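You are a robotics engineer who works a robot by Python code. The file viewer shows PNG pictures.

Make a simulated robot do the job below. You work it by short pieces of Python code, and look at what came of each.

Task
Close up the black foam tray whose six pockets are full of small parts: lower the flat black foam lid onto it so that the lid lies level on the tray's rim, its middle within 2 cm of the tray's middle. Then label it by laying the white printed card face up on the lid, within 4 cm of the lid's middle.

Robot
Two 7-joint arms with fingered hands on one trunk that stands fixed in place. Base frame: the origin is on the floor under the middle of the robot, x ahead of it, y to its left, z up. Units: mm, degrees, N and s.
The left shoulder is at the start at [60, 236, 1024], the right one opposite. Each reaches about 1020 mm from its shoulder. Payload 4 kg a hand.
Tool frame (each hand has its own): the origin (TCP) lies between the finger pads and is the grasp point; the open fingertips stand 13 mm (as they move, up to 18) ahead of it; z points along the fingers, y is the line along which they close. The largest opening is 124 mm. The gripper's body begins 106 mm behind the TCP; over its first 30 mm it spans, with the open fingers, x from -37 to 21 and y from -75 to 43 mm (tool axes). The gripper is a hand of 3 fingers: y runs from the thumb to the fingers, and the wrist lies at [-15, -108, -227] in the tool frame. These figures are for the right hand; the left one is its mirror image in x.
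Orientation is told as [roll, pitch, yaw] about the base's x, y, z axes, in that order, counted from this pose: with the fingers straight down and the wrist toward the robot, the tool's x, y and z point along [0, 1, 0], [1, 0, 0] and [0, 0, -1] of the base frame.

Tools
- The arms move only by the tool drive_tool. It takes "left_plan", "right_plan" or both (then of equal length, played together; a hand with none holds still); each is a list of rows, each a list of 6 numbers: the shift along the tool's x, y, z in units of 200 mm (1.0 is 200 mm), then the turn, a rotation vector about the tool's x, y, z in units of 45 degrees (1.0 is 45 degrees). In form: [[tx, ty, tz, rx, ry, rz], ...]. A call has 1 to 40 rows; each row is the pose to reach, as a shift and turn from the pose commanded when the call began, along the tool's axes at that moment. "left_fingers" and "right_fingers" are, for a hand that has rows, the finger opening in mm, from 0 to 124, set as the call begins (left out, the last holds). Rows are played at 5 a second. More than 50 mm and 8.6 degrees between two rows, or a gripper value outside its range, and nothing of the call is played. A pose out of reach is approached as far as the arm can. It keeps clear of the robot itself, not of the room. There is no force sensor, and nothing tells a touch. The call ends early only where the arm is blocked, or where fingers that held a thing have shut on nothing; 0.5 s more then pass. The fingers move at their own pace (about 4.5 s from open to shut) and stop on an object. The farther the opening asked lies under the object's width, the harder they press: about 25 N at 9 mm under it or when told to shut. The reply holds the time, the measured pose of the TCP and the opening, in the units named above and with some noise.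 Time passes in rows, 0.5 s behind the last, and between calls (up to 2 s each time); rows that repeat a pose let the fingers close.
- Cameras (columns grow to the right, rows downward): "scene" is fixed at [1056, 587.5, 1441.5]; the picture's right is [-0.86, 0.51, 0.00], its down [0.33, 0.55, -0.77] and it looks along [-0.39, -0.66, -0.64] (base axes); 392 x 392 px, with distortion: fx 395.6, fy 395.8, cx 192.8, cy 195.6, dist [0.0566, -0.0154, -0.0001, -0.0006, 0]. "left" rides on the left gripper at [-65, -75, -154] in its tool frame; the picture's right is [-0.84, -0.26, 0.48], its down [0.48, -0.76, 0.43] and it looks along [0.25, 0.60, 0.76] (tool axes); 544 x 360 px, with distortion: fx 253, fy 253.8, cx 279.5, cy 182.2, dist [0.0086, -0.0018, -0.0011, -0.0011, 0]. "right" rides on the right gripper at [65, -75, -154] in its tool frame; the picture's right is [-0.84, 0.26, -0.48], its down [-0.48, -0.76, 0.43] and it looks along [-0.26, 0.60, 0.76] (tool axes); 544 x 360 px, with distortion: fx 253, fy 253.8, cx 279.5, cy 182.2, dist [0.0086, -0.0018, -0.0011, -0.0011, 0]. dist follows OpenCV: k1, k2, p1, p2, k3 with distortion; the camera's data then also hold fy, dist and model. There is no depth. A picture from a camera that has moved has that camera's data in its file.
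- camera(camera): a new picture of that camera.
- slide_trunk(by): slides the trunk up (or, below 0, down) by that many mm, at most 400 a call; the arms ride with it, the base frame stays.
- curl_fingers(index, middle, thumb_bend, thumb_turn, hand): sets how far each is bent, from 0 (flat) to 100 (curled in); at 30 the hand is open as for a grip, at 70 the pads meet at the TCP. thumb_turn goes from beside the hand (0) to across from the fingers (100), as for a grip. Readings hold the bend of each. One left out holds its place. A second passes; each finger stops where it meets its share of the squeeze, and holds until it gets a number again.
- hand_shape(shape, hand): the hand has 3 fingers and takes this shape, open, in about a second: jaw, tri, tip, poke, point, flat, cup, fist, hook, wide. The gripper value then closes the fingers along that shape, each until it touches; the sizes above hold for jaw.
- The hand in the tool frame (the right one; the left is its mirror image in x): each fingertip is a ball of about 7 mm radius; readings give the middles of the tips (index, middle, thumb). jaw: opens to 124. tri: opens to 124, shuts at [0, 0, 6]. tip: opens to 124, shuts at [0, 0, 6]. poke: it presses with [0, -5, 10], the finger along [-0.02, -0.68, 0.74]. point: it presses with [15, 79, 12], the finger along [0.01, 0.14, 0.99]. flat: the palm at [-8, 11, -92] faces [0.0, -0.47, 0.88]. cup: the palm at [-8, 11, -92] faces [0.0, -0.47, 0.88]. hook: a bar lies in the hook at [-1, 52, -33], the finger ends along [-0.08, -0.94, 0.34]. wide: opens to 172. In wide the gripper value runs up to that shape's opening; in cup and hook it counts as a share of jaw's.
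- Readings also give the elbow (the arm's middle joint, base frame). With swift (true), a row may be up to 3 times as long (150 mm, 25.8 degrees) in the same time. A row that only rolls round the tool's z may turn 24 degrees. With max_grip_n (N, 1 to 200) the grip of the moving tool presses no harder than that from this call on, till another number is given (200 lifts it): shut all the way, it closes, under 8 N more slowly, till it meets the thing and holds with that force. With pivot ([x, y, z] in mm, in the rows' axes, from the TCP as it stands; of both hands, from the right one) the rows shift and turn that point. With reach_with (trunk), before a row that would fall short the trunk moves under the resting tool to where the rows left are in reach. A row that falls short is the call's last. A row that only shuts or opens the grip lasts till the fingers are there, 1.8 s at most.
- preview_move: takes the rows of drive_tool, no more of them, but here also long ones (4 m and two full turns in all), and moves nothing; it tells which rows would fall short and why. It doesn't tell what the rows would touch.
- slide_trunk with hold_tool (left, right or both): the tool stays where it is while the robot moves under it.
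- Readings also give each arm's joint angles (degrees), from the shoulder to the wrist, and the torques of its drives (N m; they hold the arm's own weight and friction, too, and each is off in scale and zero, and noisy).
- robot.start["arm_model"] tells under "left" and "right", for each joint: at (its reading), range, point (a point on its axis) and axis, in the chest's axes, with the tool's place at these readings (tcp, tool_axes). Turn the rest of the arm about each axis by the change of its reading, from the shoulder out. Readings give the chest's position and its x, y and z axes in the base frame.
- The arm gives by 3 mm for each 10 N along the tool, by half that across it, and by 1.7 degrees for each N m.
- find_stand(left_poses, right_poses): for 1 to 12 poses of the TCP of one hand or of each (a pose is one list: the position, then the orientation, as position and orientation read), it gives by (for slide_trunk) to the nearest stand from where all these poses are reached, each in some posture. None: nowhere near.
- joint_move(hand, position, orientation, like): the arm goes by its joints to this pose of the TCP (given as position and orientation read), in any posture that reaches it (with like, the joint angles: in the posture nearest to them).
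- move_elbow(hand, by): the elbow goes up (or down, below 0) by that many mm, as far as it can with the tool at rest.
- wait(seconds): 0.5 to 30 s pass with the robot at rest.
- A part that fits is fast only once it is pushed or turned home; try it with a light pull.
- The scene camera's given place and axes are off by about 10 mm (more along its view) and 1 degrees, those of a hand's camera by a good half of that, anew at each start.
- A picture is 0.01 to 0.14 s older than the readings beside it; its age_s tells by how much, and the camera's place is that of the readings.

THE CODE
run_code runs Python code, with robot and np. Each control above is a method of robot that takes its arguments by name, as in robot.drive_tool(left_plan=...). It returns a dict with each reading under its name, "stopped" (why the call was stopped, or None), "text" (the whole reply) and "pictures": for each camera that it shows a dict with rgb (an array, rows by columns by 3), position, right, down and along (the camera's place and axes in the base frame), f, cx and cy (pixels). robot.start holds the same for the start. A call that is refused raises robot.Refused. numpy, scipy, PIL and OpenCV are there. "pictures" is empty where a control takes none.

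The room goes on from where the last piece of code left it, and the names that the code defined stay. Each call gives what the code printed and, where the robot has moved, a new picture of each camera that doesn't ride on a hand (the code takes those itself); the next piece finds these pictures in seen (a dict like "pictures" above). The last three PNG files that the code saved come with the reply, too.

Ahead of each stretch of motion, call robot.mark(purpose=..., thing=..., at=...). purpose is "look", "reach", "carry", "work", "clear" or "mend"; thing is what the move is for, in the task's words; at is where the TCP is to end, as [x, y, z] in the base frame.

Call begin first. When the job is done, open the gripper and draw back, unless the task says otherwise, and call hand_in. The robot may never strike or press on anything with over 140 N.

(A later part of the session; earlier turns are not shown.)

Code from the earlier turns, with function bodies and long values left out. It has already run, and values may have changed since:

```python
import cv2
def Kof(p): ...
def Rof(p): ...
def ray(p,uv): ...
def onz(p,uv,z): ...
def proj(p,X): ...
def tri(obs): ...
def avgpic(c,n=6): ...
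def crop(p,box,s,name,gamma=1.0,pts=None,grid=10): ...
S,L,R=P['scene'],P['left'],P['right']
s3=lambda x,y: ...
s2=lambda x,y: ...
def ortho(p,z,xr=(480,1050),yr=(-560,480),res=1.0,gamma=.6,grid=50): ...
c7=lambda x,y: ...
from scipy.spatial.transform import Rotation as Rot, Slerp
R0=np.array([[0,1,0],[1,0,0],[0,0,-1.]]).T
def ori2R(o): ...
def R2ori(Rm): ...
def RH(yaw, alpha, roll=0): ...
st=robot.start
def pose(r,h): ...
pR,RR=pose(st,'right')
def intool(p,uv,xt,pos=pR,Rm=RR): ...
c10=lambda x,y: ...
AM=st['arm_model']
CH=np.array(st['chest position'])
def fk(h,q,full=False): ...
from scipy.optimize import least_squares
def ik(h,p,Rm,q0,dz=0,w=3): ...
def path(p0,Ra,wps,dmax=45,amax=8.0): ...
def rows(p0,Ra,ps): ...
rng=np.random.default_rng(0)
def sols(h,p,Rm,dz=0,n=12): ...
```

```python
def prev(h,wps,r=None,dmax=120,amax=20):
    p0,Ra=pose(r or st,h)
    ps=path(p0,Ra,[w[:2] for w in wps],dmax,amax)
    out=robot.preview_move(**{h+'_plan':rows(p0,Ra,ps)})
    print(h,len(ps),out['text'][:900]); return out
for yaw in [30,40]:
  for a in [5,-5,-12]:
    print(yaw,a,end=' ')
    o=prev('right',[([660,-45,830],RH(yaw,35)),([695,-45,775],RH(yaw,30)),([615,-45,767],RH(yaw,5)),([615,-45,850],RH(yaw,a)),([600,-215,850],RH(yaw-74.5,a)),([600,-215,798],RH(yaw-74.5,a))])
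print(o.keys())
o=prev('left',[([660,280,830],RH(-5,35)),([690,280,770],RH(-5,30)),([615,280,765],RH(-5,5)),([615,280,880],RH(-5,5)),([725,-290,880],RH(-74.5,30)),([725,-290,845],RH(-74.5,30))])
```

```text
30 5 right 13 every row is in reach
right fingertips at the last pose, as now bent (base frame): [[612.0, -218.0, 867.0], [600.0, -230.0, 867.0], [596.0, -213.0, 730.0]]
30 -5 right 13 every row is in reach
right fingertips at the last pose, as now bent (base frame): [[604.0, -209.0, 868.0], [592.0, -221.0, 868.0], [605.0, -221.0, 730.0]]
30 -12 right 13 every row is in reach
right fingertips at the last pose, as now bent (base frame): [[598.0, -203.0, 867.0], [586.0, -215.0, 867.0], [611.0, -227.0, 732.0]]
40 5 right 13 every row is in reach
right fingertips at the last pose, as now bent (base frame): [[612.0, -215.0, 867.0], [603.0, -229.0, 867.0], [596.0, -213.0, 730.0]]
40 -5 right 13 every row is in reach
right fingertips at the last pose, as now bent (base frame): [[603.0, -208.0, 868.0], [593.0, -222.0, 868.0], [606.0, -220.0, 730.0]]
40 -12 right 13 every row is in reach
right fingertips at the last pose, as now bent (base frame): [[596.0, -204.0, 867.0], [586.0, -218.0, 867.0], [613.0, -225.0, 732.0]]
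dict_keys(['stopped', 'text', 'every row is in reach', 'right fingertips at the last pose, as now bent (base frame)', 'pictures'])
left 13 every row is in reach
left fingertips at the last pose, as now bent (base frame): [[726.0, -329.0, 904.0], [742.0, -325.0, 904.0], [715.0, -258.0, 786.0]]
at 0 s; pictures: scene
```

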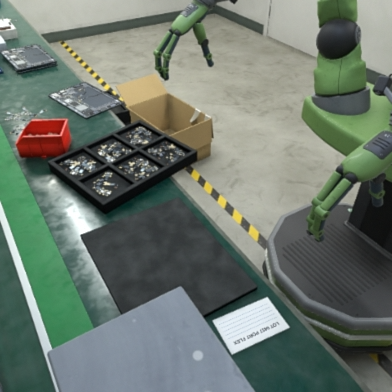

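```python
CMD={h:(np.array(st[h+'_position'],float),ori2R([0,0,0])) for h in ['left','right']}
def dense(p0,Ra,wps,smooth=0):
    ps=[(p0,Ra)]+path(p0,Ra,[w[:2] for w in wps],2.0,0.35)
    if smooth:
        from scipy.ndimage import gaussian_filter1d as gf
        A=np.array([np.r_[p,Rot.from_matrix(Ra.T@Rb).as_rotvec()] for p,Rb in ps]);n=len(A)
        E=np.vstack([2*A[0]-A[:0:-1],A,2*A[-1]-A[-2::-1]]);A=gf(E,smooth,axis=0,mode='nearest')[n-1:2*n-1]
        last=ps[-1];ps=[(a[:3],Ra@Rot.from_rotvec(a[3:]).as_matrix()) for a in A];ps[-1]=last
    return ps
def timed(ps,dmax=45,amax=8.0):
    c=np.r_[0,np.cumsum([max(np.linalg.norm(b[0]-a[0])/dmax,np.degrees(Rot.from_matrix(a[1].T@b[1]).magnitude())/amax,1e-9) for a,b in zip(ps,ps[1:])])]
    n=1
    while True:
        v=np.minimum(1,np.minimum(np.arange(1,n+1)/2,np.arange(n,0,-1)/2.5))
        if v.sum()>=c[-1]: break
        n+=1
    s=np.minimum(np.cumsum(v)/v.sum()*c[-1],c[-1])
    sl=Slerp(c,Rot.from_matrix([b for a,b in ps]));PP=np.array([a for a,b in ps])
    return [(np.array([np.interp(t,c,PP[:,k]) for k in range(3)]),sl(t).as_matrix()) for t in s]
def show(r,h):
    p,Rm=pose(r,h)
    print(h,'t',r['time_s'],'stopped',r['stopped'],'pos',p,'err',p-CMD[h][0],'rot err',np.degrees(Rot.from_matrix(CMD[h][1].T@Rm).as_rotvec()),'open',r[h+'_opening'])
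    print('  tips',r[h+'_fingertips'],'bend',r[h+'_bend']);print('  tips base',*[p+Rm@np.array(t) for t in r[h+'_fingertips']])
    print('  q',r[h+'_joint angles'],'tau',r[h+'_joint torques'],'elbow',r[h+'_elbow'],'chest',r['chest position'])
def play(h,ps,fingers=None,check=True,**kw):
    global last
    rw=rows(*CMD[h],ps)
    if check:
        t=robot.preview_move(**{h+'_plan':rw})['text']
        if 'every row is in reach' not in t: print('NOT RUN',t);return None
    if fingers is not None: kw[h+'_fingers']=fingers
    last=robot.drive_tool(**{h+'_plan':rw},**kw);CMD[h]=ps[-1];show(last,h);return last
def go(h,wps,fingers=None,dmax=45,amax=8,smooth=0,**kw):
    return play(h,timed(dense(*CMD[h],wps,smooth),dmax,amax),fingers,**kw)
def at(pt,Rm,off): return (np.array(pt,float)-Rm@np.array(off,float),Rm)
F=np.array([-0.5,57,8.])
YAW=34
w1=at([670,-58,850],RH(YAW,55),F);w2=at([697,-33,797],RH(YAW,55),F)
print(w1[0],w2[0],w2[0]+w2[1]@[0,-57,6])
robot.mark(purpose='reach',thing='black foam lid',at=[float(v) for v in at([703,-30,775],RH(YAW,55),F)[0]])
r=go('right',[w1,w2],fingers=100,smooth=12)
R1=avgpic('right');L1=avgpic('left');S1=avgpic('scene')
crop(R1,(0,0,544,360),2,'a.png',.7,grid=50);crop(L1,(0,0,544,360),2,'b.png',.7,grid=50);crop(S1,(0,0,392,392),3,'c.png',.7,grid=50)
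```

```text
[627.2 -86.3 823.9] [654.2 -61.3 770.9] [618.4 -85.4 733.3]
right t 5.2 stopped None pos [654.4 -62.  770.9] err [ 0.2 -0.7  0. ] rot err [ 0.1 -0.1 -0. ] open 99.9
  tips [[8.4, 57.1, 4.8], [-8.7, 57.6, 5.5], [0.1, -57.4, 4.5]] bend [38.0, 38.0, 37.0, 99.0]
  tips base [690.8 -27.3 799.6] [701.  -41.  799.4] [617.5 -86.8 734.4]
  q [59.2, 95.4, 72.6, 122.4, -163.9, 40.0, 54.7] tau [-5.39, -16.92, 10.82, 4.36, -0.44, -0.57, 0.11] elbow [295.5, -519.1, 866.4] chest [2.7, -0.2, 1023.5]
at 5 s; pictures: scene, a.png, b.png, c.png
```

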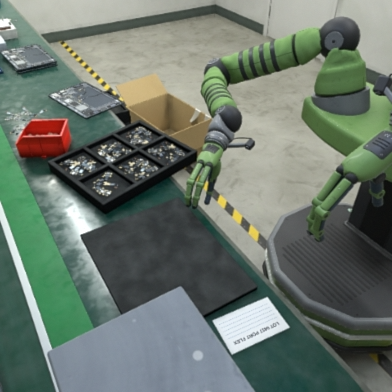

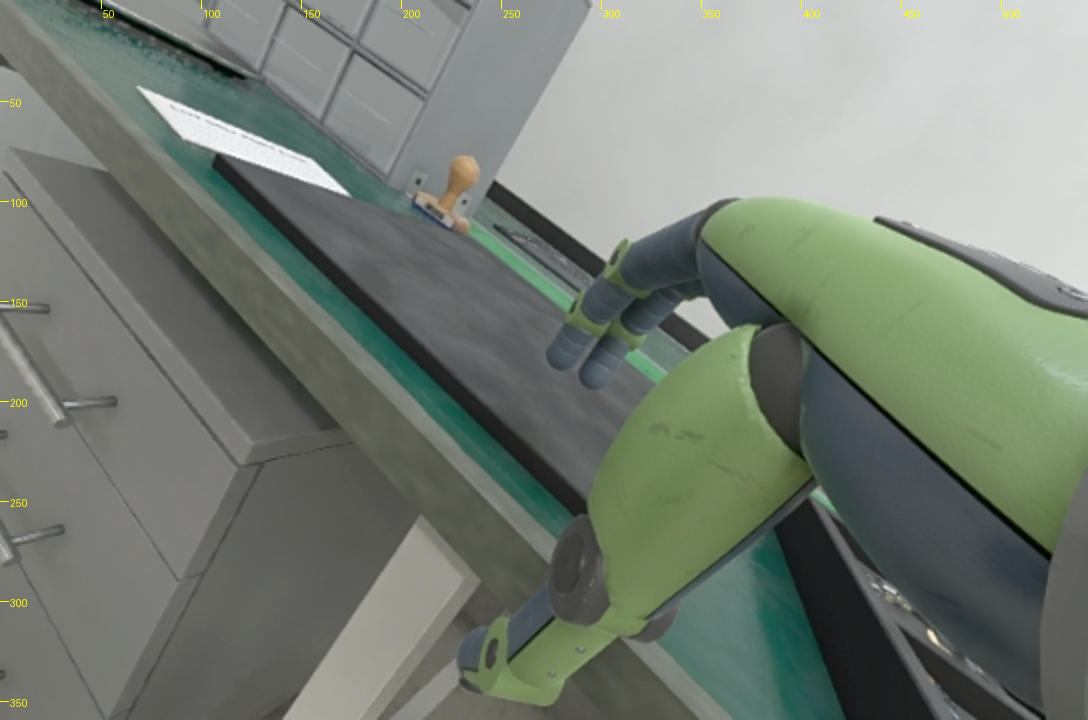

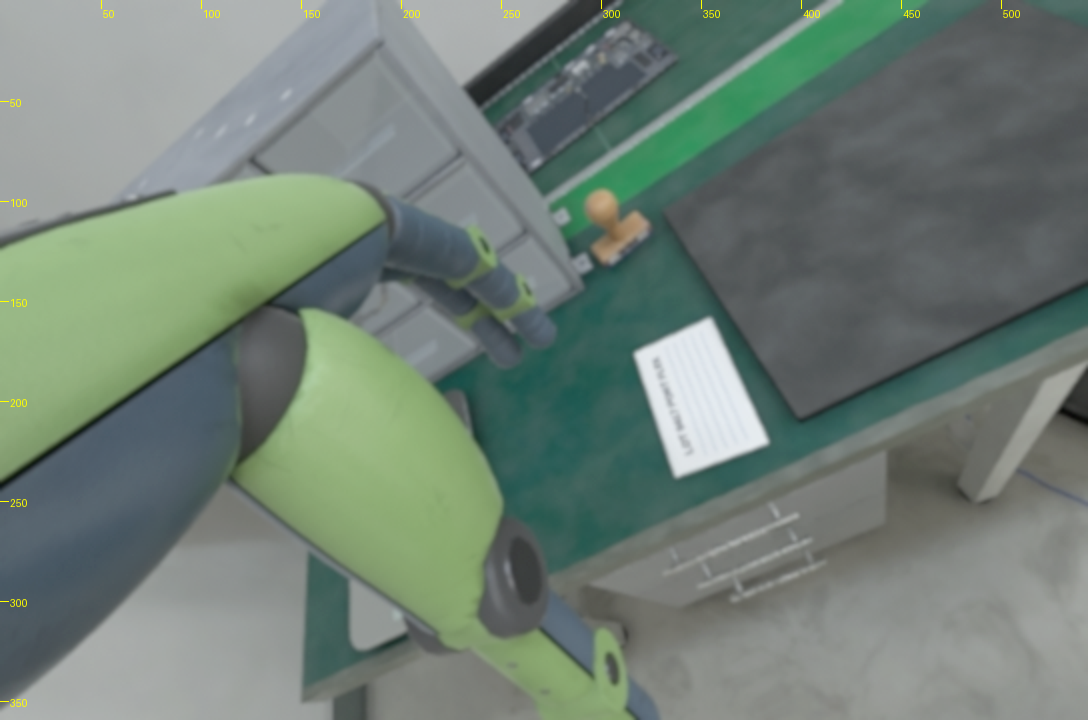

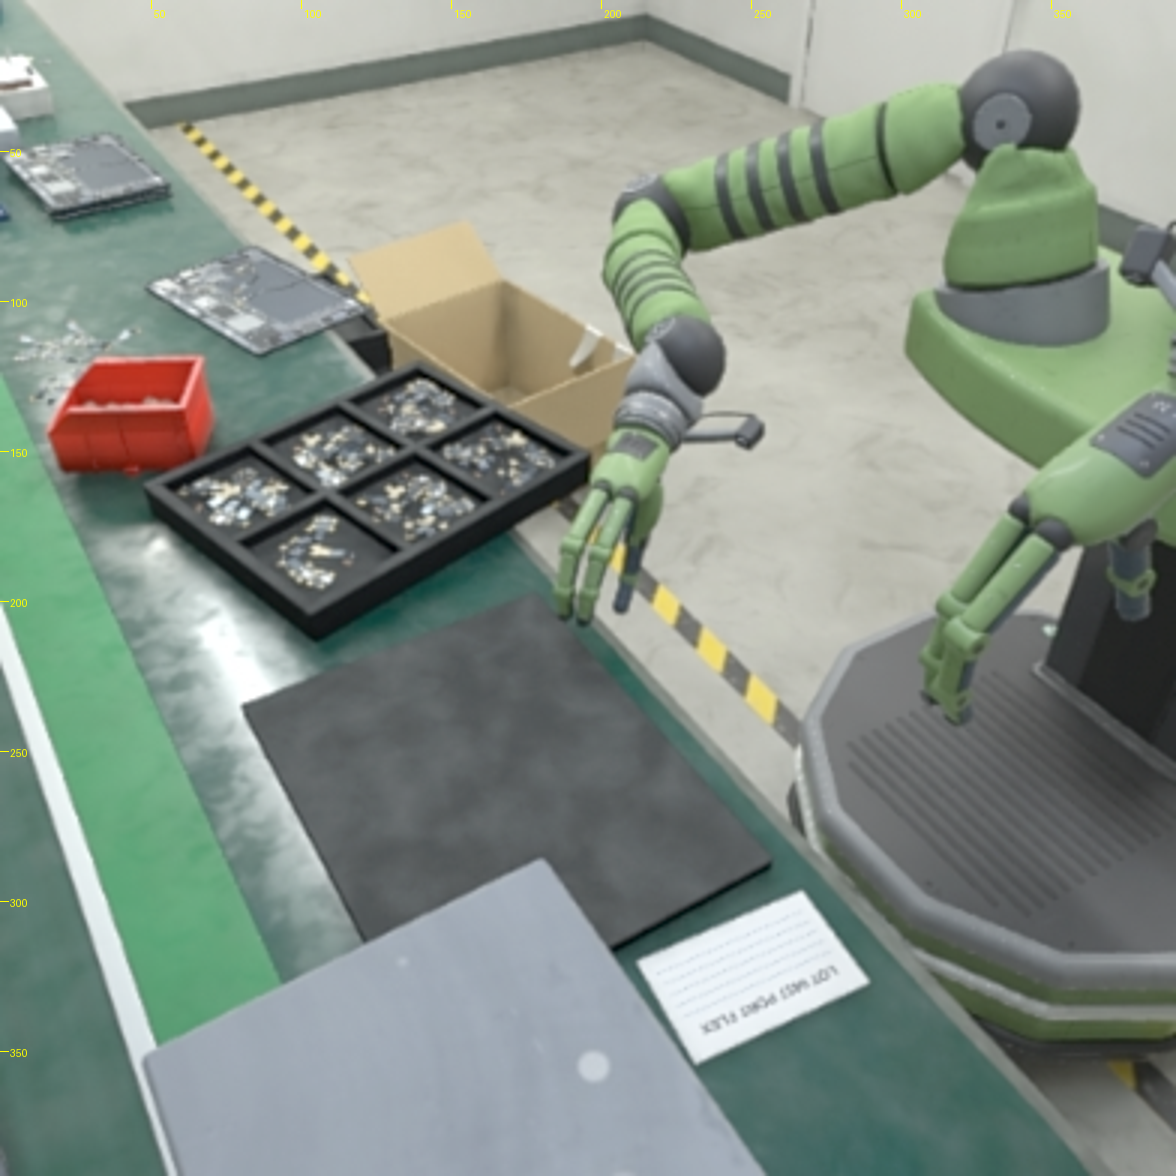

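```python
F=np.array([0,57.3,5.2])
def pv(h,wps,smooth=0):
    ps=path(*CMD[h],wps,60,10)
    o=robot.preview_move(**{h+'_plan':rows(*CMD[h],ps)});print(len(ps),o['text'][:700])
W=[at([703,-30,774],RH(YAW,55),F),at([628,-30,774],RH(YAW,25),F),([620,-33,767],RH(YAW,5)),([620,-33,850],RH(YAW,0)),([620,-220,850],RH(YAW-74.5,0)),([620,-220,798],RH(YAW-74.5,0))]
for k in range(1,7): pv('right',W[:k])
print(R1['position'])
crop(R1,(50,25,250,150),6,'a.png',.7);crop(R1,(200,150,460,360),5,'b.png',.6)
```

```text
1 every row is in reach
right fingertips at the last pose, as now bent (base frame): [[697.0, -24.0, 775.0], [706.0, -38.0, 775.0], [623.0, -84.0, 710.0]]
5 right hand would fall short: row 3, 4, 5 (row 3: joint 2, 5 at its end (1 is at the shoulder); short by 15.0 mm and 7.0 degrees; another posture of the arm reaches the last pose; with reach_with the robot looks for a place from which the rows are in reach)
right fingertips at the last pose, as now bent (base frame): [[622.0, -24.0, 775.0], [631.0, -38.0, 775.0], [585.0, -58.0, 671.0]]
8 right hand would fall short: row 3, 4, 5, 6, 7, 8 (row 3: joint 2, 5 at its end (1 is at the shoulder); short by 15.0 mm and 7.0 degrees; another posture of the arm reaches the last pose; with reach_with the robot looks for a place from which the rows are in reach)
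right fingertips at the last pose, as now bent (base frame): [[622.0, -21.0, 824.0], [632.0, -35.0, 824.0], [618.0, -34.0, 710.0]]
10 right hand would fall short: row 3, 4, 5, 6, 7, 8, 9, 10 (row 3: joint 2, 5 at its end (1 is at the shoulder); short by 15.0 mm and 7.0 degrees; another posture of the arm reaches the last pose; with reach_with the robot looks for a place from which the rows are in reach)
right fingertips at the last pose, as now bent (base frame): [[618.0, -24.0, 908.0], [628.0, -38.0, 908.0], [622.0, -31.0, 793.0]]
18 right hand would fall short: row 3, 4, 5, 6, 7, 8, 9, 10, 11, 12, 13, 14, 15, 16, 17, 18 (row 3: joint 2, 5 at its end (1 is at the shoulder); short by 15.0 mm and 7.0 degrees; another posture of the arm reaches the last pose; with reach_with the robot looks for a place from which the rows are in reach)
right fingertips at the last pose, as now bent (base frame): [[627.0, -218.0, 908.0], [616.0, -231.0, 908.0], [622.0, -223.0, 793.0]]
19 right hand would fall short: row 3, 4, 5, 6, 7, 8, 9, 10, 11, 12, 13, 14, 15, 16, 17, 18, 19 (row 3: joint 2, 5 at its end (1 is at the shoulder); short by 15.0 mm and 7.0 degrees; another posture of the arm reaches the last pose; with reach_with the robot looks for a place from which the rows are in reach)
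right fingertips at the last pose, as now bent (base frame): [[627.0, -218.0, 856.0], [616.0, -231.0, 856.0], [622.0, -223.0, 741.0]]
[493.3 -91.9 854. ]
at 5 s; pictures: scene, a.png, b.png
```

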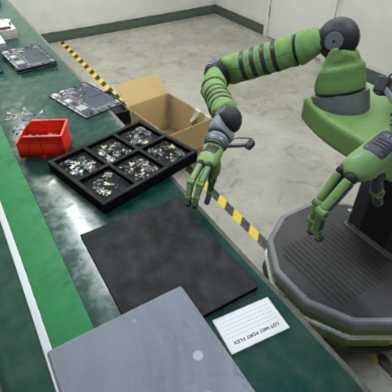

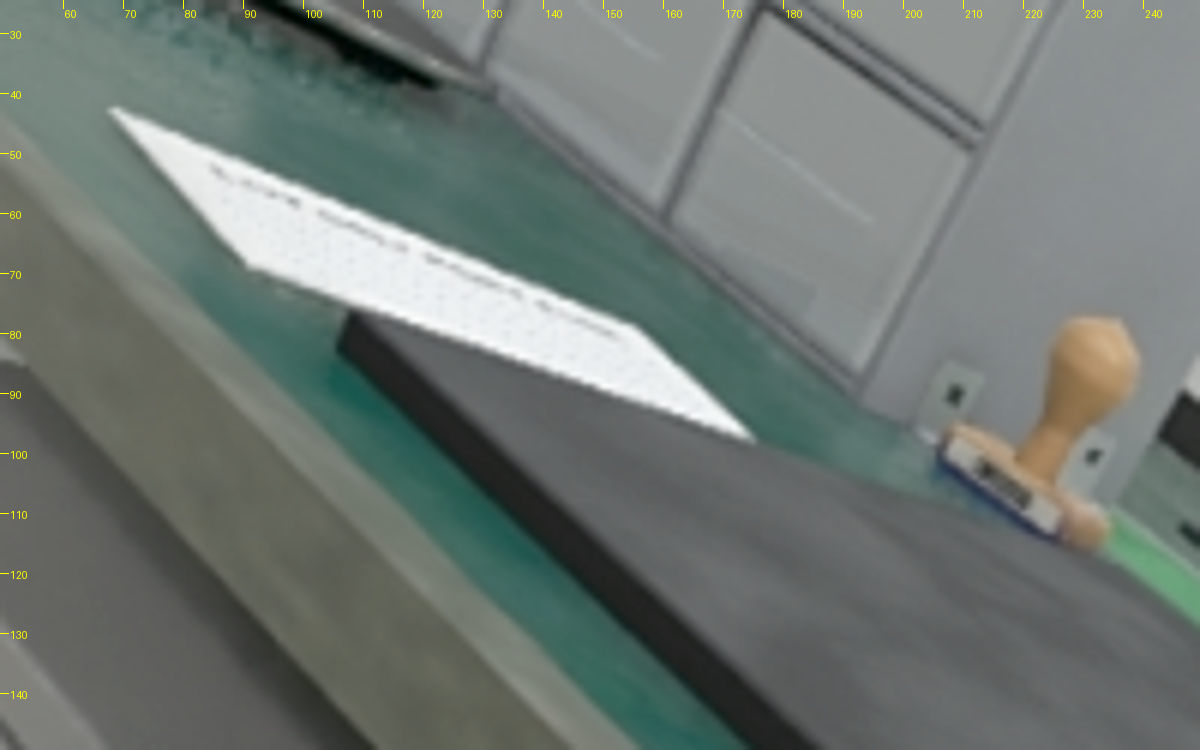

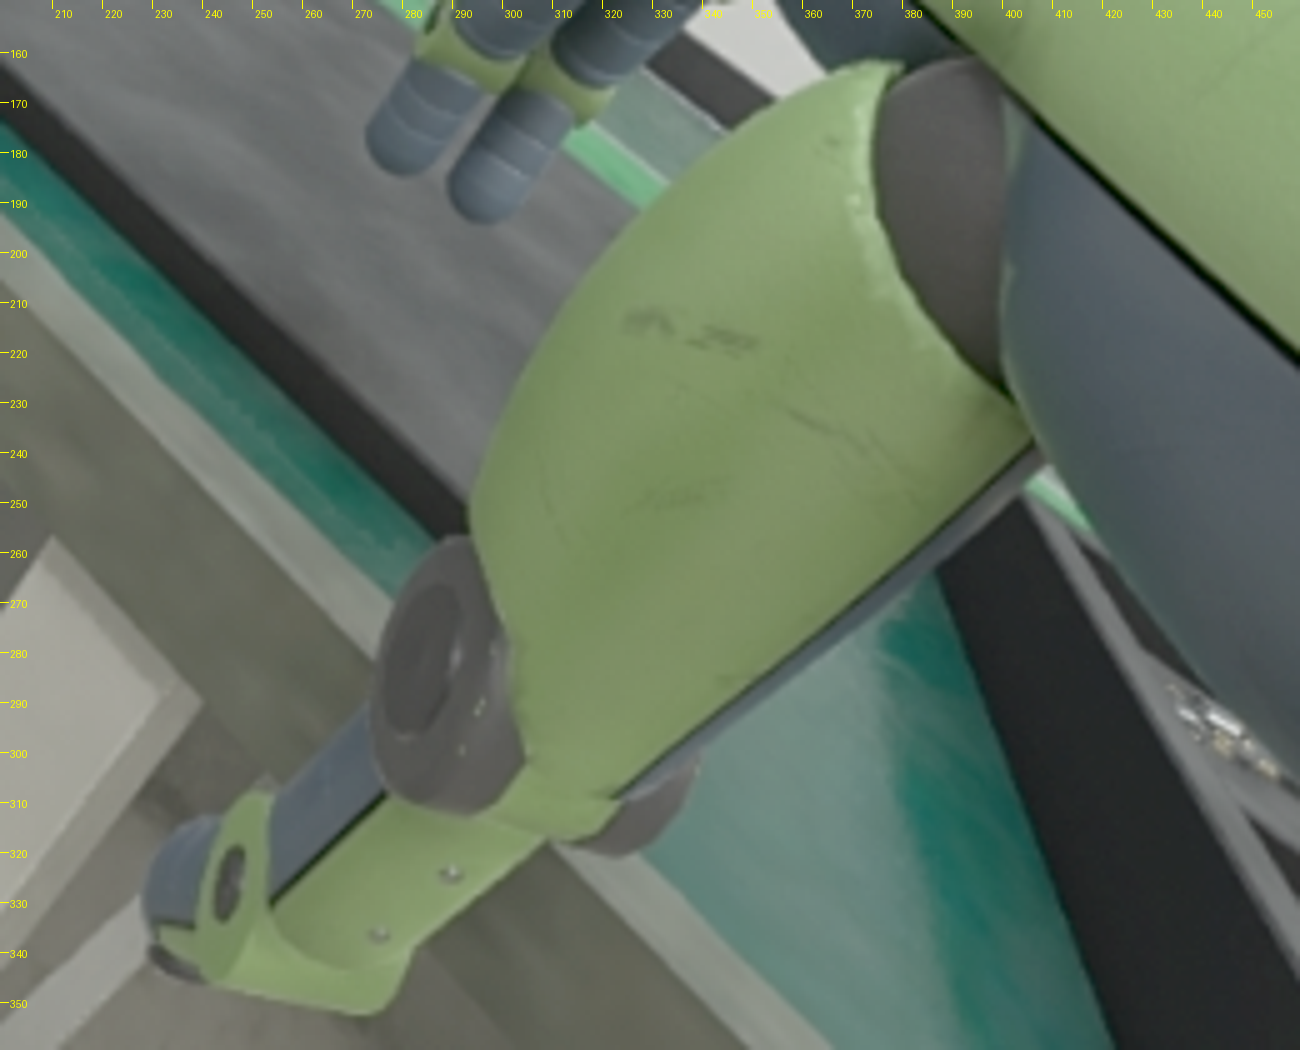

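```python
r1=r
def tips(r,h):
    p,Rm=pose(r,h);return np.array([p+Rm@np.array(t) for t in r[h+'_fingertips']])
crop(S1,(170,170,230,220),16,'a.png',.8,pts=proj(S1,tips(r1,'right')),grid=5)
crop(L,(225,130,305,200),12,'b.png',.7,pts=proj(L,tips(st,'left')),grid=5)
crop(R,(260,130,340,200),12,'c.png',.7,pts=proj(R,tips(st,'right')),grid=5)
print(proj(R1,tips(r1,'right')),proj(S,tips(st,'right')),proj(S,tips(st,'left')))
```

```text
[[284.8 176.9]
 [300.9 186.5]
 [249.2 330.4]] [[164.9  81.9]
 [161.3  79.6]
 [209.1  68.2]] [[308.4 238.2]
 [316.6 245.2]
 [374.8 210. ]]
at 5 s; pictures: a.png, b.png, c.png
```

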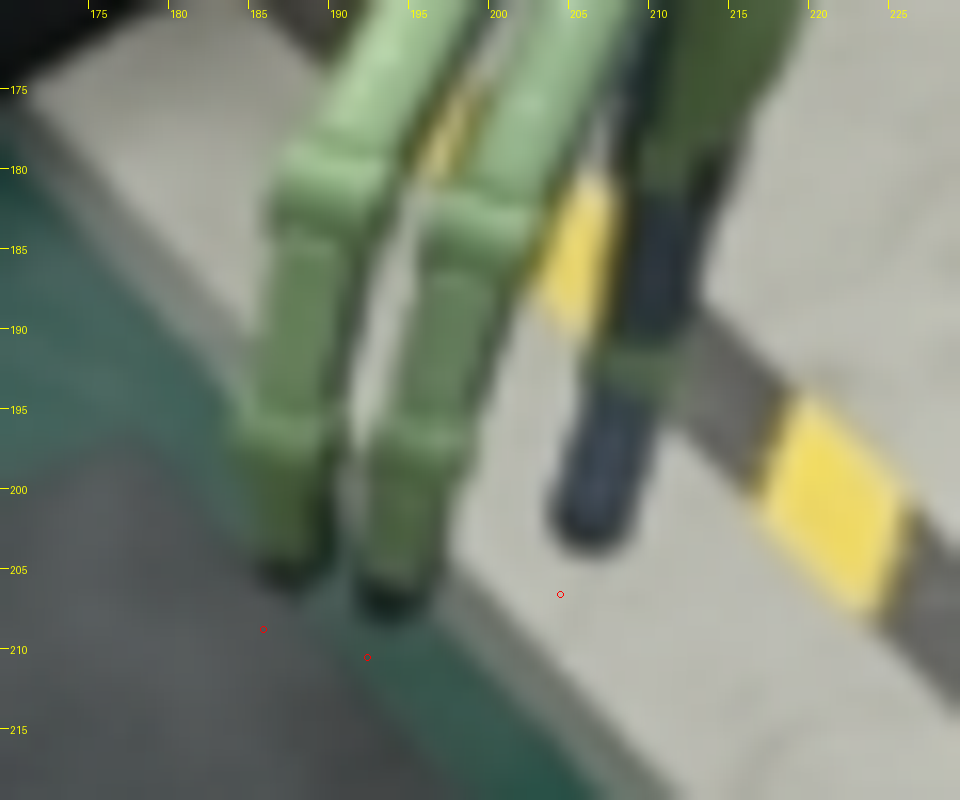

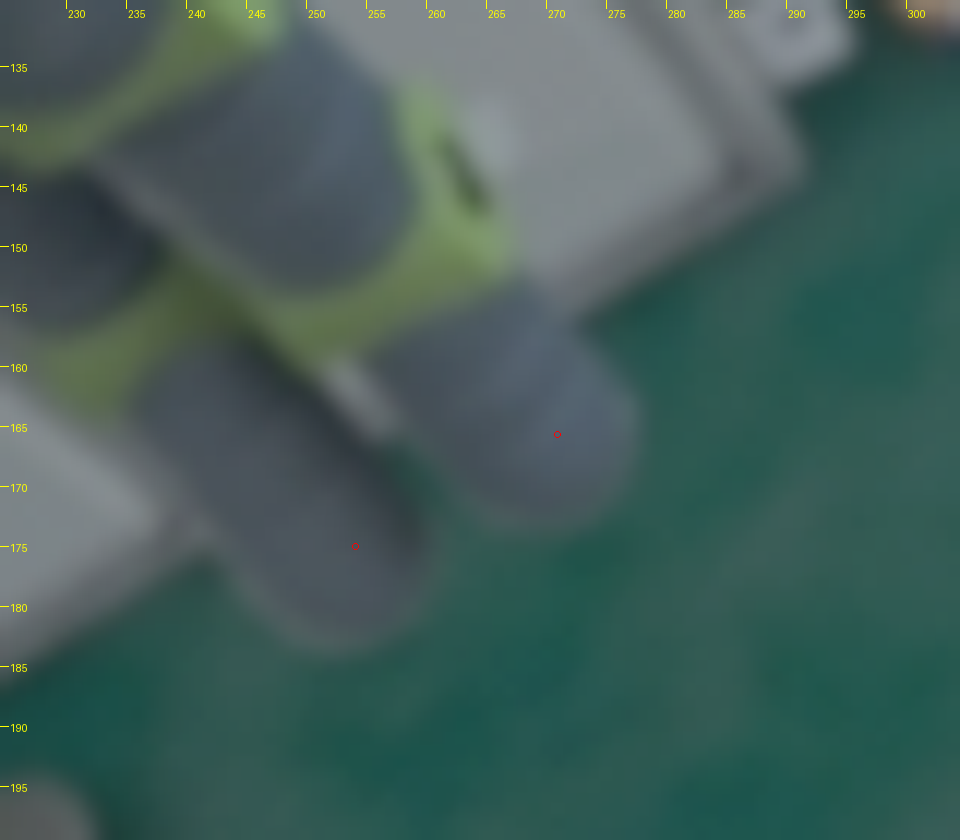

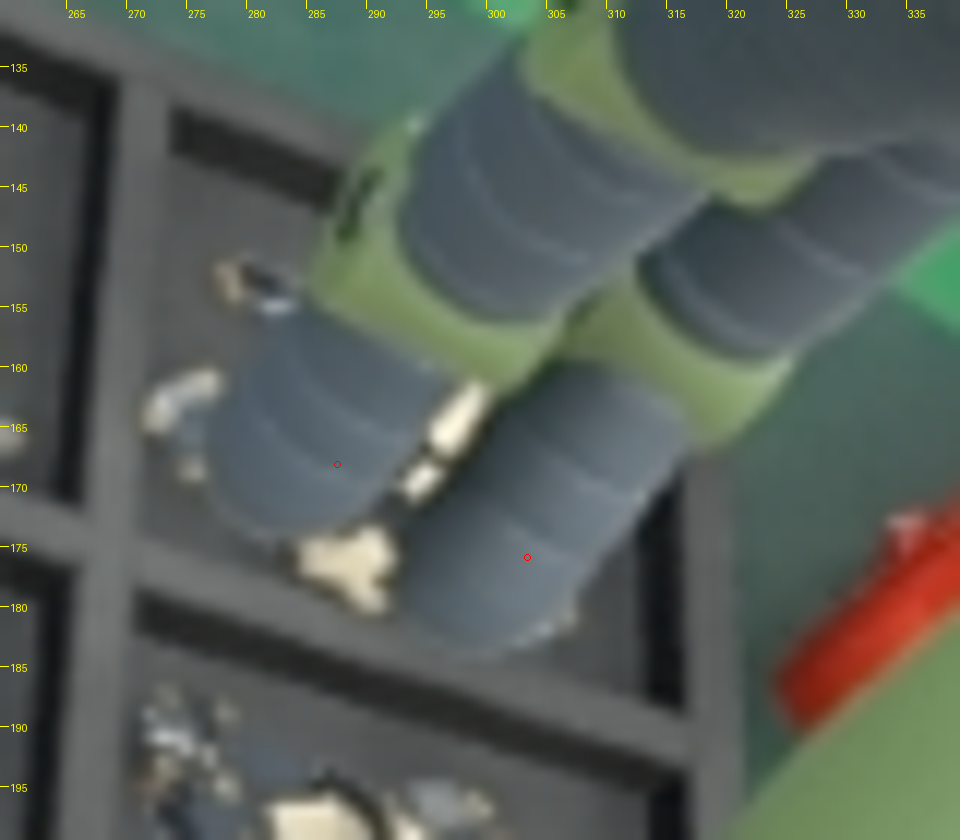

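```python
from scipy.ndimage import map_coordinates, gaussian_filter1d
def edgepts(p,a,b,n=10,w=3.0,pol=0,t0=.1,t1=.9):
    g=p['rgb'].astype(float).mean(2);a=np.array(a,float);b=np.array(b,float);d=(b-a)/np.linalg.norm(b-a);nn=np.array([-d[1],d[0]])
    s=np.arange(-w-1,w+1.01,.1);out=[]
    for t in np.linspace(t0,t1,n):
        c=a+(b-a)*t;pr=0
        for k in(-2,-1,0,1,2):
            q=c+k*d+s[:,None]*nn;pr=pr+map_coordinates(g,[q[:,1],q[:,0]],order=1,mode='nearest')
        gr=gaussian_filter1d(pr,6,order=1);gr=np.abs(gr) if pol==0 else gr*pol
        i=np.argmax(gr[10:-10])+10;out.append(c+s[i]*nn)
    return np.array(out)
def corr(p,e):
    q=dict(p);Rc=Rof(p);U,_,V=np.linalg.svd(Rc);Rc=U@V
    q['position']=p['position']+Rc@e[:3];Rn=Rc@Rot.from_rotvec(np.radians(e[3:])).as_matrix()
    q['right'],q['down'],q['along']=Rn.T;return q
def rect(cx,cy,yaw,l,w,z):
    c,s=np.cos(np.radians(yaw)),np.sin(np.radians(yaw))
    return np.array([[cx+c*a*l/2-s*b*w/2,cy+s*a*l/2+c*b*w/2,z] for a,b in[(-1,-1),(-1,1),(1,1),(1,-1)]]) # near-right, near-left, far-left, far-right
names='zt lx ly lyaw ll lw lt tx ty tyaw tl tw th cx cy cyaw cl cw ex mx sl'.split()
x0=np.array([764,813,47,0,265,337,8,738,-338,15.5,337,265,31,740,275,-5,127,76,645,656,28.])
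def model(v):
    m=dict(zip(names,v));z=m['zt'];G={}
    G['lt']=rect(m['lx'],m['ly'],m['lyaw'],m['ll'],m['lw'],z+m['lt']);G['lb']=G['lt']-[0,0,m['lt']]
    G['tt']=rect(m['tx'],m['ty'],m['tyaw'],m['tl'],m['tw'],z+m['th']);G['tb']=G['tt']-[0,0,m['th']]
    G['c']=rect(m['cx'],m['cy'],m['cyaw'],m['cl'],m['cw'],z+.5)
    G['e']=np.array([[m['ex'],-200,z],[m['ex'],300,z]]);G['m']=np.array([[m['mx'],-200,z],[m['mx'],300,z]]);G['eb']=G['e']-[0,0,m['sl']]
    return G
cS=lambda x,y:s3(x,y)
cb=lambda x,y:(90+x/5-.5,70+y/5-.5); cc=lambda x,y:(290+x/5-.5,80+y/5-.5)
ca1=lambda x,y:(50+x/6-.5,25+y/6-.5); cb1=lambda x,y:(200+x/5-.5,150+y/5-.5)
E=[] # cam idx, pic, group, i, j, pts
def add(ci,p,g,i,j,a,b,**k): E.append((ci,p,g,i,j,edgepts(p,a,b,**k)))
add(0,S,'lt',0,3,s3(533,592),s3(243,708),w=2);add(0,S,'lt',0,1,s3(535,592),s3(771,859),w=2);add(0,S,'lt',3,2,s3(243,708),s3(362,938),w=2)
add(0,S,'lt',1,2,s3(771,859),s3(611,944),w=1.5,pol=1);add(0,S,'lb',1,2,s3(771,866),s3(614,951),w=1.5,pol=-1)
cs=[s3(803,891),s3(869,983),s3(698,1063),s3(638,962)];cl=[s2(769,443),s2(677,478),s2(634,354),s2(711,318)]
for i in range(4):
    add(0,S,'c',i,(i+1)%4,cs[i],cs[(i+1)%4],n=5);add(1,L,'c',i,(i+1)%4,cl[i],cl[(i+1)%4],n=5)
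add(2,R1,'c',0,1,ca1(248,266),ca1(108,106),n=5);add(2,R1,'c',1,2,ca1(108,106),ca1(637,326),n=5);add(2,R1,'c',2,3,ca1(637,326),ca1(757,441),n=4)
ts=[c7(695,103),c7(1098,321),c7(443,700),c7(54,400)]
for i in range(4): add(0,S,'tt',i,(i+1)%4,ts[i],ts[(i+1)%4],w=1.5)
add(0,S,'tb',1,2,c7(1098,392),c7(458,763),w=1.5);add(0,S,'tb',2,3,c7(458,763),c7(72,466),w=1.5)
add(2,R,'tt',1,2,cb(412,1063),cb(628,202),w=1.2,pol=1,t0=.4);add(2,R,'tt',2,3,cb(628,202),cb(1000,350),w=2)
add(2,R,'lt',0,3,cb(238,497),cb(588,73),w=1.2,pol=-1);add(2,R,'lt',3,2,s2(415,171),s2(175,2),w=2)
add(2,R,'lt',0,1,s2(275,338),s2(0,198),w=1.2,pol=1);add(2,R,'lb',0,1,s2(275,343),s2(0,204),w=1.2,pol=-1)
add(1,L,'lt',0,1,cc(1270,300),cc(552,647),w=1.5,pol=1);add(1,L,'lt',1,2,cc(548,650),cc(207,135),w=2);add(1,L,'lt',2,3,s2(663,213),s2(985,3),w=2)
add(2,R1,'lt',0,1,ca1(352,312),cb1(468,503),w=2,n=16);add(2,R1,'lb',0,1,ca1(336,349),cb1(432,541),w=2,n=16)
add(2,R1,'lt',1,2,ca1(352,312),ca1(757,441),w=2,n=6)
add(2,R1,'tt',1,2,cb1(1024,497),s2(920,695),w=2);add(2,R1,'tb',1,2,cb1(936,570),cb1(1114,1045),w=2)
add(2,R1,'e',0,1,ca1(0,160),cb1(372,660),w=2.5,t0=.3);add(2,R1,'e',0,1,cb1(555,845),cb1(745,1045),w=2.5,n=4)
add(0,S,'e',0,1,s3(513,530),s3(800,830),w=2);add(2,R,'e',0,1,(0,128.5),(184,217),w=2)
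c16=lambda x,y:(170+x/16-.5,170+y/16-.5)
PT=[(0,S1,tips(r1,'right'),[c16(394,581),c16(293,552),c16(591,514)]),(0,S,tips(st,'right')[[0,2]],[c10(261,775),c10(707,638)]),
    (0,S,tips(st,'left')[[2]],[(290+524/6-.5,60+850/6-.5)]),
    (1,L,tips(st,'left')[:2],[(269.2,165.6),(252.3,175.7)]),(2,R,tips(st,'right')[:2],[(284.6,166.3),(300.0,176.4)]),(2,R1,tips(r1,'right')[:2],[(281.1,176.5),(296.7,186.2)])]
def linres(q,A,B,pts):
    n=cv2.undistortPoints(pts[None].astype(float),Kof(q),np.array(q['dist'])).reshape(-1,2)
    Rc=Rof(q);l=np.cross((A-q['position'])@Rc,(B-q['position'])@Rc);l=l/np.linalg.norm(l[:2])
    return (n@l[:2]+l[2])*q['f']
sig=np.array([7,7,12,.7,.7,.7]+[3.5,3.5,6,.4,.4,.4]*2)
def res(v,det=False):
    G=model(v[18:]);o=[]
    for ci,p,g,i,j,pts in E: o.append(linres(corr(p,v[ci*6:ci*6+6]),G[g][i],G[g][j],pts)/.7)
    for ci,p,X,uv in PT: o.append((proj(corr(p,v[ci*6:ci*6+6]),X)-np.array(uv)).ravel()/.6)
    if det: return o
    return np.concatenate(o+[v[:18]/sig,(v[18:]-x0)/50])
sol=least_squares(res,np.r_[np.zeros(18),x0],loss='soft_l1');v=sol.x
sd=np.sqrt(np.diag(np.linalg.inv(sol.jac.T@sol.jac)))
print(v[:18].reshape(3,6).round(2).tolist());print({n:(round(a,1),round(b,1)) for n,a,b in zip(names,v[18:].tolist(),sd[18:].tolist())})
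for e,o in zip(E+PT,res(v,True)): print(e[0],e[2:5] if len(e)==6 else 'pt',o*.7)
```

```text
[[-5.8, 11.91, 1.23, 0.01, 0.15, 0.45], [1.2, 0.15, 5.98, 0.15, -0.01, 0.09], [3.46, 0.91, -1.5, 0.14, -0.09, -0.67]]
{'zt': (750.5, 0.4), 'lx': (819.2, 0.7), 'ly': (49.7, 0.8), 'lyaw': (0.0, 0.1), 'll': (268.4, 0.7), 'lw': (337.0, 1.0), 'lt': (9.2, 0.2), 'tx': (740.4, 1.2), 'ty': (-333.6, 1.4), 'tyaw': (14.6, 0.2), 'tl': (338.6, 1.7), 'tw': (260.0, 1.9), 'th': (33.5, 0.3), 'cx': (748.9, 1.0), 'cy': (276.5, 0.9), 'cyaw': (-5.7, 0.5), 'cl': (128.2, 0.8), 'cw': (77.6, 0.7), 'ex': (649.1, 0.6), 'mx': (656.0, 50.0), 'sl': (28.0, 50.0)}
0 ('lt', 0, 3) [ 0.4 -1.8  0.7 -1.7 -0.8  0.3  0.4  0.5  0.3  0.2]
0 ('lt', 0, 1) [-0.9 -0.9  2.2  0.4  0.9 -0.5  1.3 -1.   0.7  1. ]
0 ('lt', 3, 2) [-0.   0.1  0.   0.1  0.2  0.3  0.3  0.4  0.4  0.6]
0 ('lt', 1, 2) [-0.2 -0.2 -0.1 -0.  -0.1 -0.1 -0.1 -0.1  0.   0. ]
0 ('lb', 1, 2) [-0.4 -0.4 -0.3 -0.4 -0.4 -0.3 -0.3 -0.3 -0.3 -0.3]
0 ('c', 0, 1) [-0.2 -0.3 -0.2 -0.2 -0.2]
1 ('c', 0, 1) [-0.2 -0.2 -0.2 -0.4 -0.3]
0 ('c', 1, 2) [0.6 0.6 0.6 0.7 0.7]
1 ('c', 1, 2) [-0.3 -0.3 -0.4 -0.4 -0.4]
0 ('c', 2, 3) [0.6 0.6 0.5 0.5 0.5]
1 ('c', 2, 3) [-0.3 -0.3 -0.4 -0.4 -0.5]
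0 ('c', 3, 0) [-0.3 -0.3 -0.3 -0.2 -0.2]
1 ('c', 3, 0) [0.2 0.1 0.3 0.1 0.1]
2 ('c', 0, 1) [1.  0.9 0.9 0.8 0.6]
2 ('c', 1, 2) [-0.6 -0.6 -0.6 -0.6 -0.5]
2 ('c', 2, 3) [-0.4 -0.5 -0.5 -0.7]
0 ('tt', 0, 1) [-1.4 -0.9 -0.2  0.5  0.2  0.2  0.1  0.1  0.1  0.3]
0 ('tt', 1, 2) [-0.1 -0.2 -0.1 -0.1 -0.1 -0.1 -0.1 -0.  -0.  -0.1]
0 ('tt', 2, 3) [-0.2 -0.2 -0.1 -0.1 -0.   0.   0.1  0.2  0.2  0.3]
0 ('tt', 3, 0) [ 0.3  0.2  0.2  0.1  0.1  0.  -0.  -0.2 -1.2 -0.1]
0 ('tb', 1, 2) [-0.1  0.1  0.1  0.   0.   0.   0.1  0.1  0.2  0.1]
0 ('tb', 2, 3) [-0.1 -0.3 -0.1 -0.  -0.3  0.1 -0.  -0.1 -0.2 -0.2]
2 ('tt', 1, 2) [ 0.1 -0.1  0.   0.   0.   0.1  0.1  0.   0.2  0.1]
2 ('tt', 2, 3) [ 1.9 -0.3  1.7 -0.3  0.1  1.4 -0.2 -0.2 -0.8  0.5]
2 ('lt', 0, 3) [ 0.2  0.1  0.1 -0.   0.1 -0.1 -0.1 -0.1 -0.1 -0.3]
2 ('lt', 3, 2) [-0.3  1.2 -0.2 -0.5 -0.7 -0.4 -0.6 -0.4  0.2  0.3]
2 ('lt', 0, 1) [-0.1  0.   0.  -0.1 -0.2  0.  -0.   0.1 -0.  -0.1]
2 ('lb', 0, 1) [-0.1 -0.2 -0.3 -0.2 -0.3 -0.1 -0.2 -0.3 -0.3 -0.3]
1 ('lt', 0, 1) [ 0.1  0.1  0.2  0.1  0.2  0.1  0.  -0.   0.  -0. ]
1 ('lt', 1, 2) [0.4 0.5 0.2 0.3 0.2 0.1 0.3 0.3 0.  0.3]
1 ('lt', 2, 3) [ 2.6  2.8 -0.1  0.   0.2  0.3  0.5  0.2 -1.5  0. ]
2 ('lt', 0, 1) [-0.1 -0.2 -0.1 -0.  -0.  -0.2  0.1  0.5  0.4  0.4 -0.1 -0.   0.2  0.   0.9  0.9]
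2 ('lb', 0, 1) [-0.4 -0.3 -0.2 -0.4 -0.2 -0.2 -0.2 -0.1 -0.1 -0.1 -0.   0.1 -0.   0.1  0.1  0.1]
2 ('lt', 1, 2) [0.1 0.1 0.3 0.2 0.1 0.2]
2 ('tt', 1, 2) [-0.1 -0.1 -0.2  0.2  0.2  0.4 -0.5 -0.4  0.4  0.4]
2 ('tb', 1, 2) [-0.1 -0.1 -0.1 -0.1 -0.1 -0.1 -0.1 -0.1 -0.1 -0.1]
2 ('e', 0, 1) [-0.6 -0.6 -0.4 -0.3 -0.5 -0.3 -0.2 -0.2 -0.3 -0.1]
2 ('e', 0, 1) [0.  0.1 0.1 0.1]
0 ('e', 0, 1) [-0.1 -0.   0.1  0.1  0.2  0.1  0.3  0.4  0.6  0.6]
2 ('e', 0, 1) [-0.   0.   0.2  0.2  0.2  0.2  0.3  0.2  0.3  0.1]
0 pt [-0.3 -0.1 -0.5  0.1 -0.9  0.7]
0 pt [-0.6  0.4 -1.1  0.2]
0 pt [0.7 0.3]
1 pt [ 0.2  0.1 -0.2 -0.4]
2 pt [-0.4  1.9 -0.1 -0.7]
2 pt [ 0.1 -0.   0.5 -0. ]
at 5 s; pictures: none, as the robot has not moved
```

```python
CAL={'scene':v[0:6],'left':v[6:12],'right':v[12:18]};G0=model(v[18:]);V0=v.copy()
def pic(c,n=6): return corr(avgpic(c,n),CAL[c])
wd=at([709,-30,764.5],RH(YAW,55),F)
pv('right',[wd,at([632,-30,764.5],RH(YAW,55),F),at([615,-35,800],RH(YAW,55),F)])
robot.mark(purpose='reach',thing='black foam lid',at=[float(a) for a in wd[0]])
r=go('right',[wd],dmax=12)
R2=pic('right');crop(R2,(200,120,380,260),6,'a.png',.6)
```

```text
4 every row is in reach
right fingertips at the last pose, as now bent (base frame): [[609.0, -29.0, 801.0], [618.0, -43.0, 801.0], [535.0, -89.0, 736.0]]
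right t 6.6 stopped None pos [666.  -57.9 738.3] err [-1.6  0.   2.4] rot err [-0.1 -0.2  0.1] open 100.0
  tips [[8.4, 57.1, 4.8], [-8.7, 57.6, 5.5], [0.1, -57.4, 4.5]] bend [37.0, 38.0, 37.0, 99.0]
  tips base [702.4 -23.3 767.2] [712.6 -37.1 766.9] [629.1 -82.6 701.6]
  q [60.4, 102.3, 72.8, 118.3, -164.1, 37.9, 47.5] tau [-4.91, -15.1, 9.6, 3.86, -0.39, -0.45, -0.03] elbow [285.7, -498.5, 824.7] chest [2.0, -0.1, 1023.1]
at 7 s; pictures: scene, a.png
```

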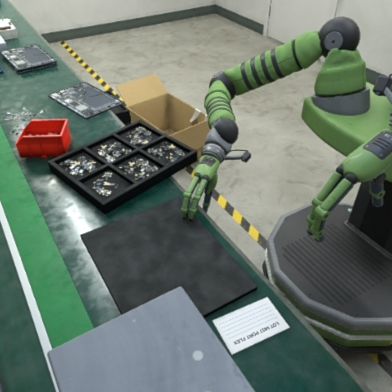

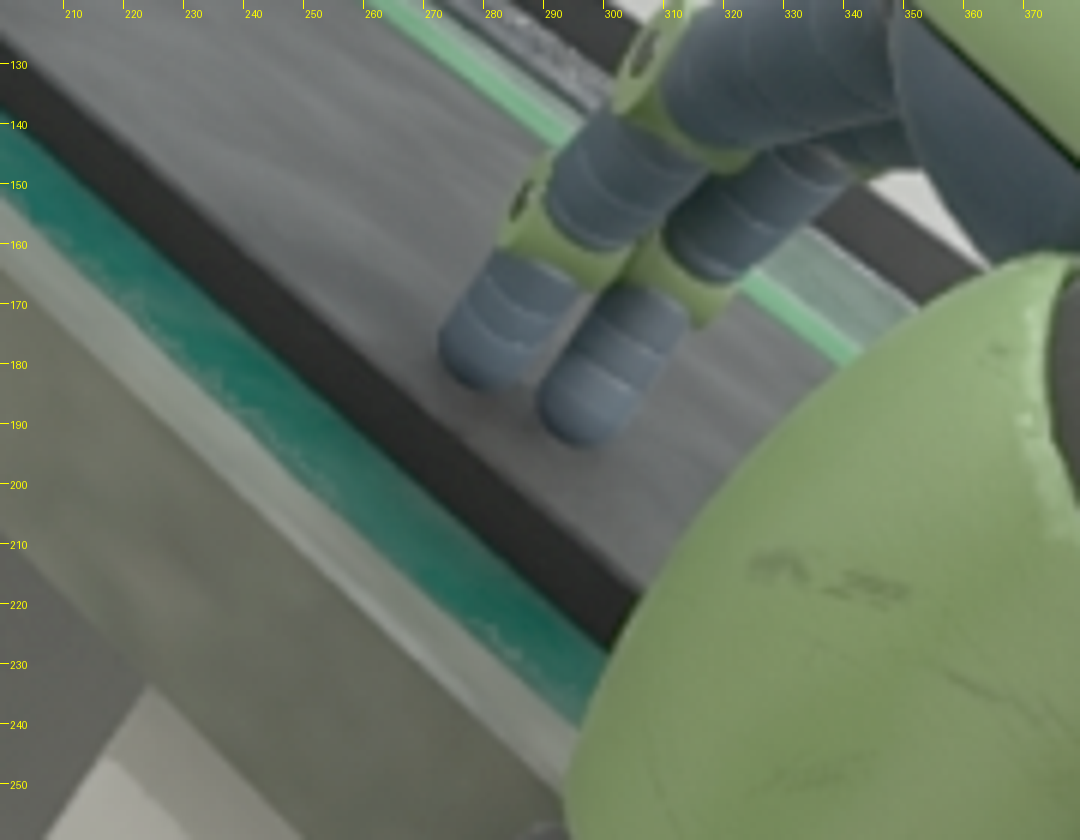

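```python
wa=at([655,-30,764.5],RH(YAW,55),F);wb=at([635,-30,765.4],RH(YAW,55),F)
robot.mark(purpose='work',thing='black foam lid',at=[float(a) for a in wb[0]])
r=go('right',[wa,wb],dmax=12)
R3=pic('right');S3=pic('scene');L3=pic('left')
crop(R3,(0,0,544,360),2,'a.png',.7,grid=50)
ortho(S3,760).save('b.png');ortho(L3,760).save('c.png')
```

```text
right t 8.6 stopped None pos [592.5 -57.7 738. ] err [-1.1  0.2  1.2] rot err [ 0.1 -0.1 -0. ] open 99.6
  tips [[8.4, 57.1, 4.8], [-8.7, 57.6, 5.5], [0.1, -57.4, 4.5]] bend [38.0, 38.0, 37.0, 99.0]
  tips base [628.9 -23.  766.7] [639.1 -36.7 766.5] [555.6 -82.5 701.5]
  q [70.3, 112.5, 72.9, 130.3, -164.2, 46.3, 36.0] tau [-4.13, -11.32, 8.34, 6.98, -0.38, -0.85, 0.05] elbow [215.3, -490.5, 758.6] chest [1.5, 0.8, 1022.3]
at 9 s; pictures: scene, a.png, b.png, c.png
```

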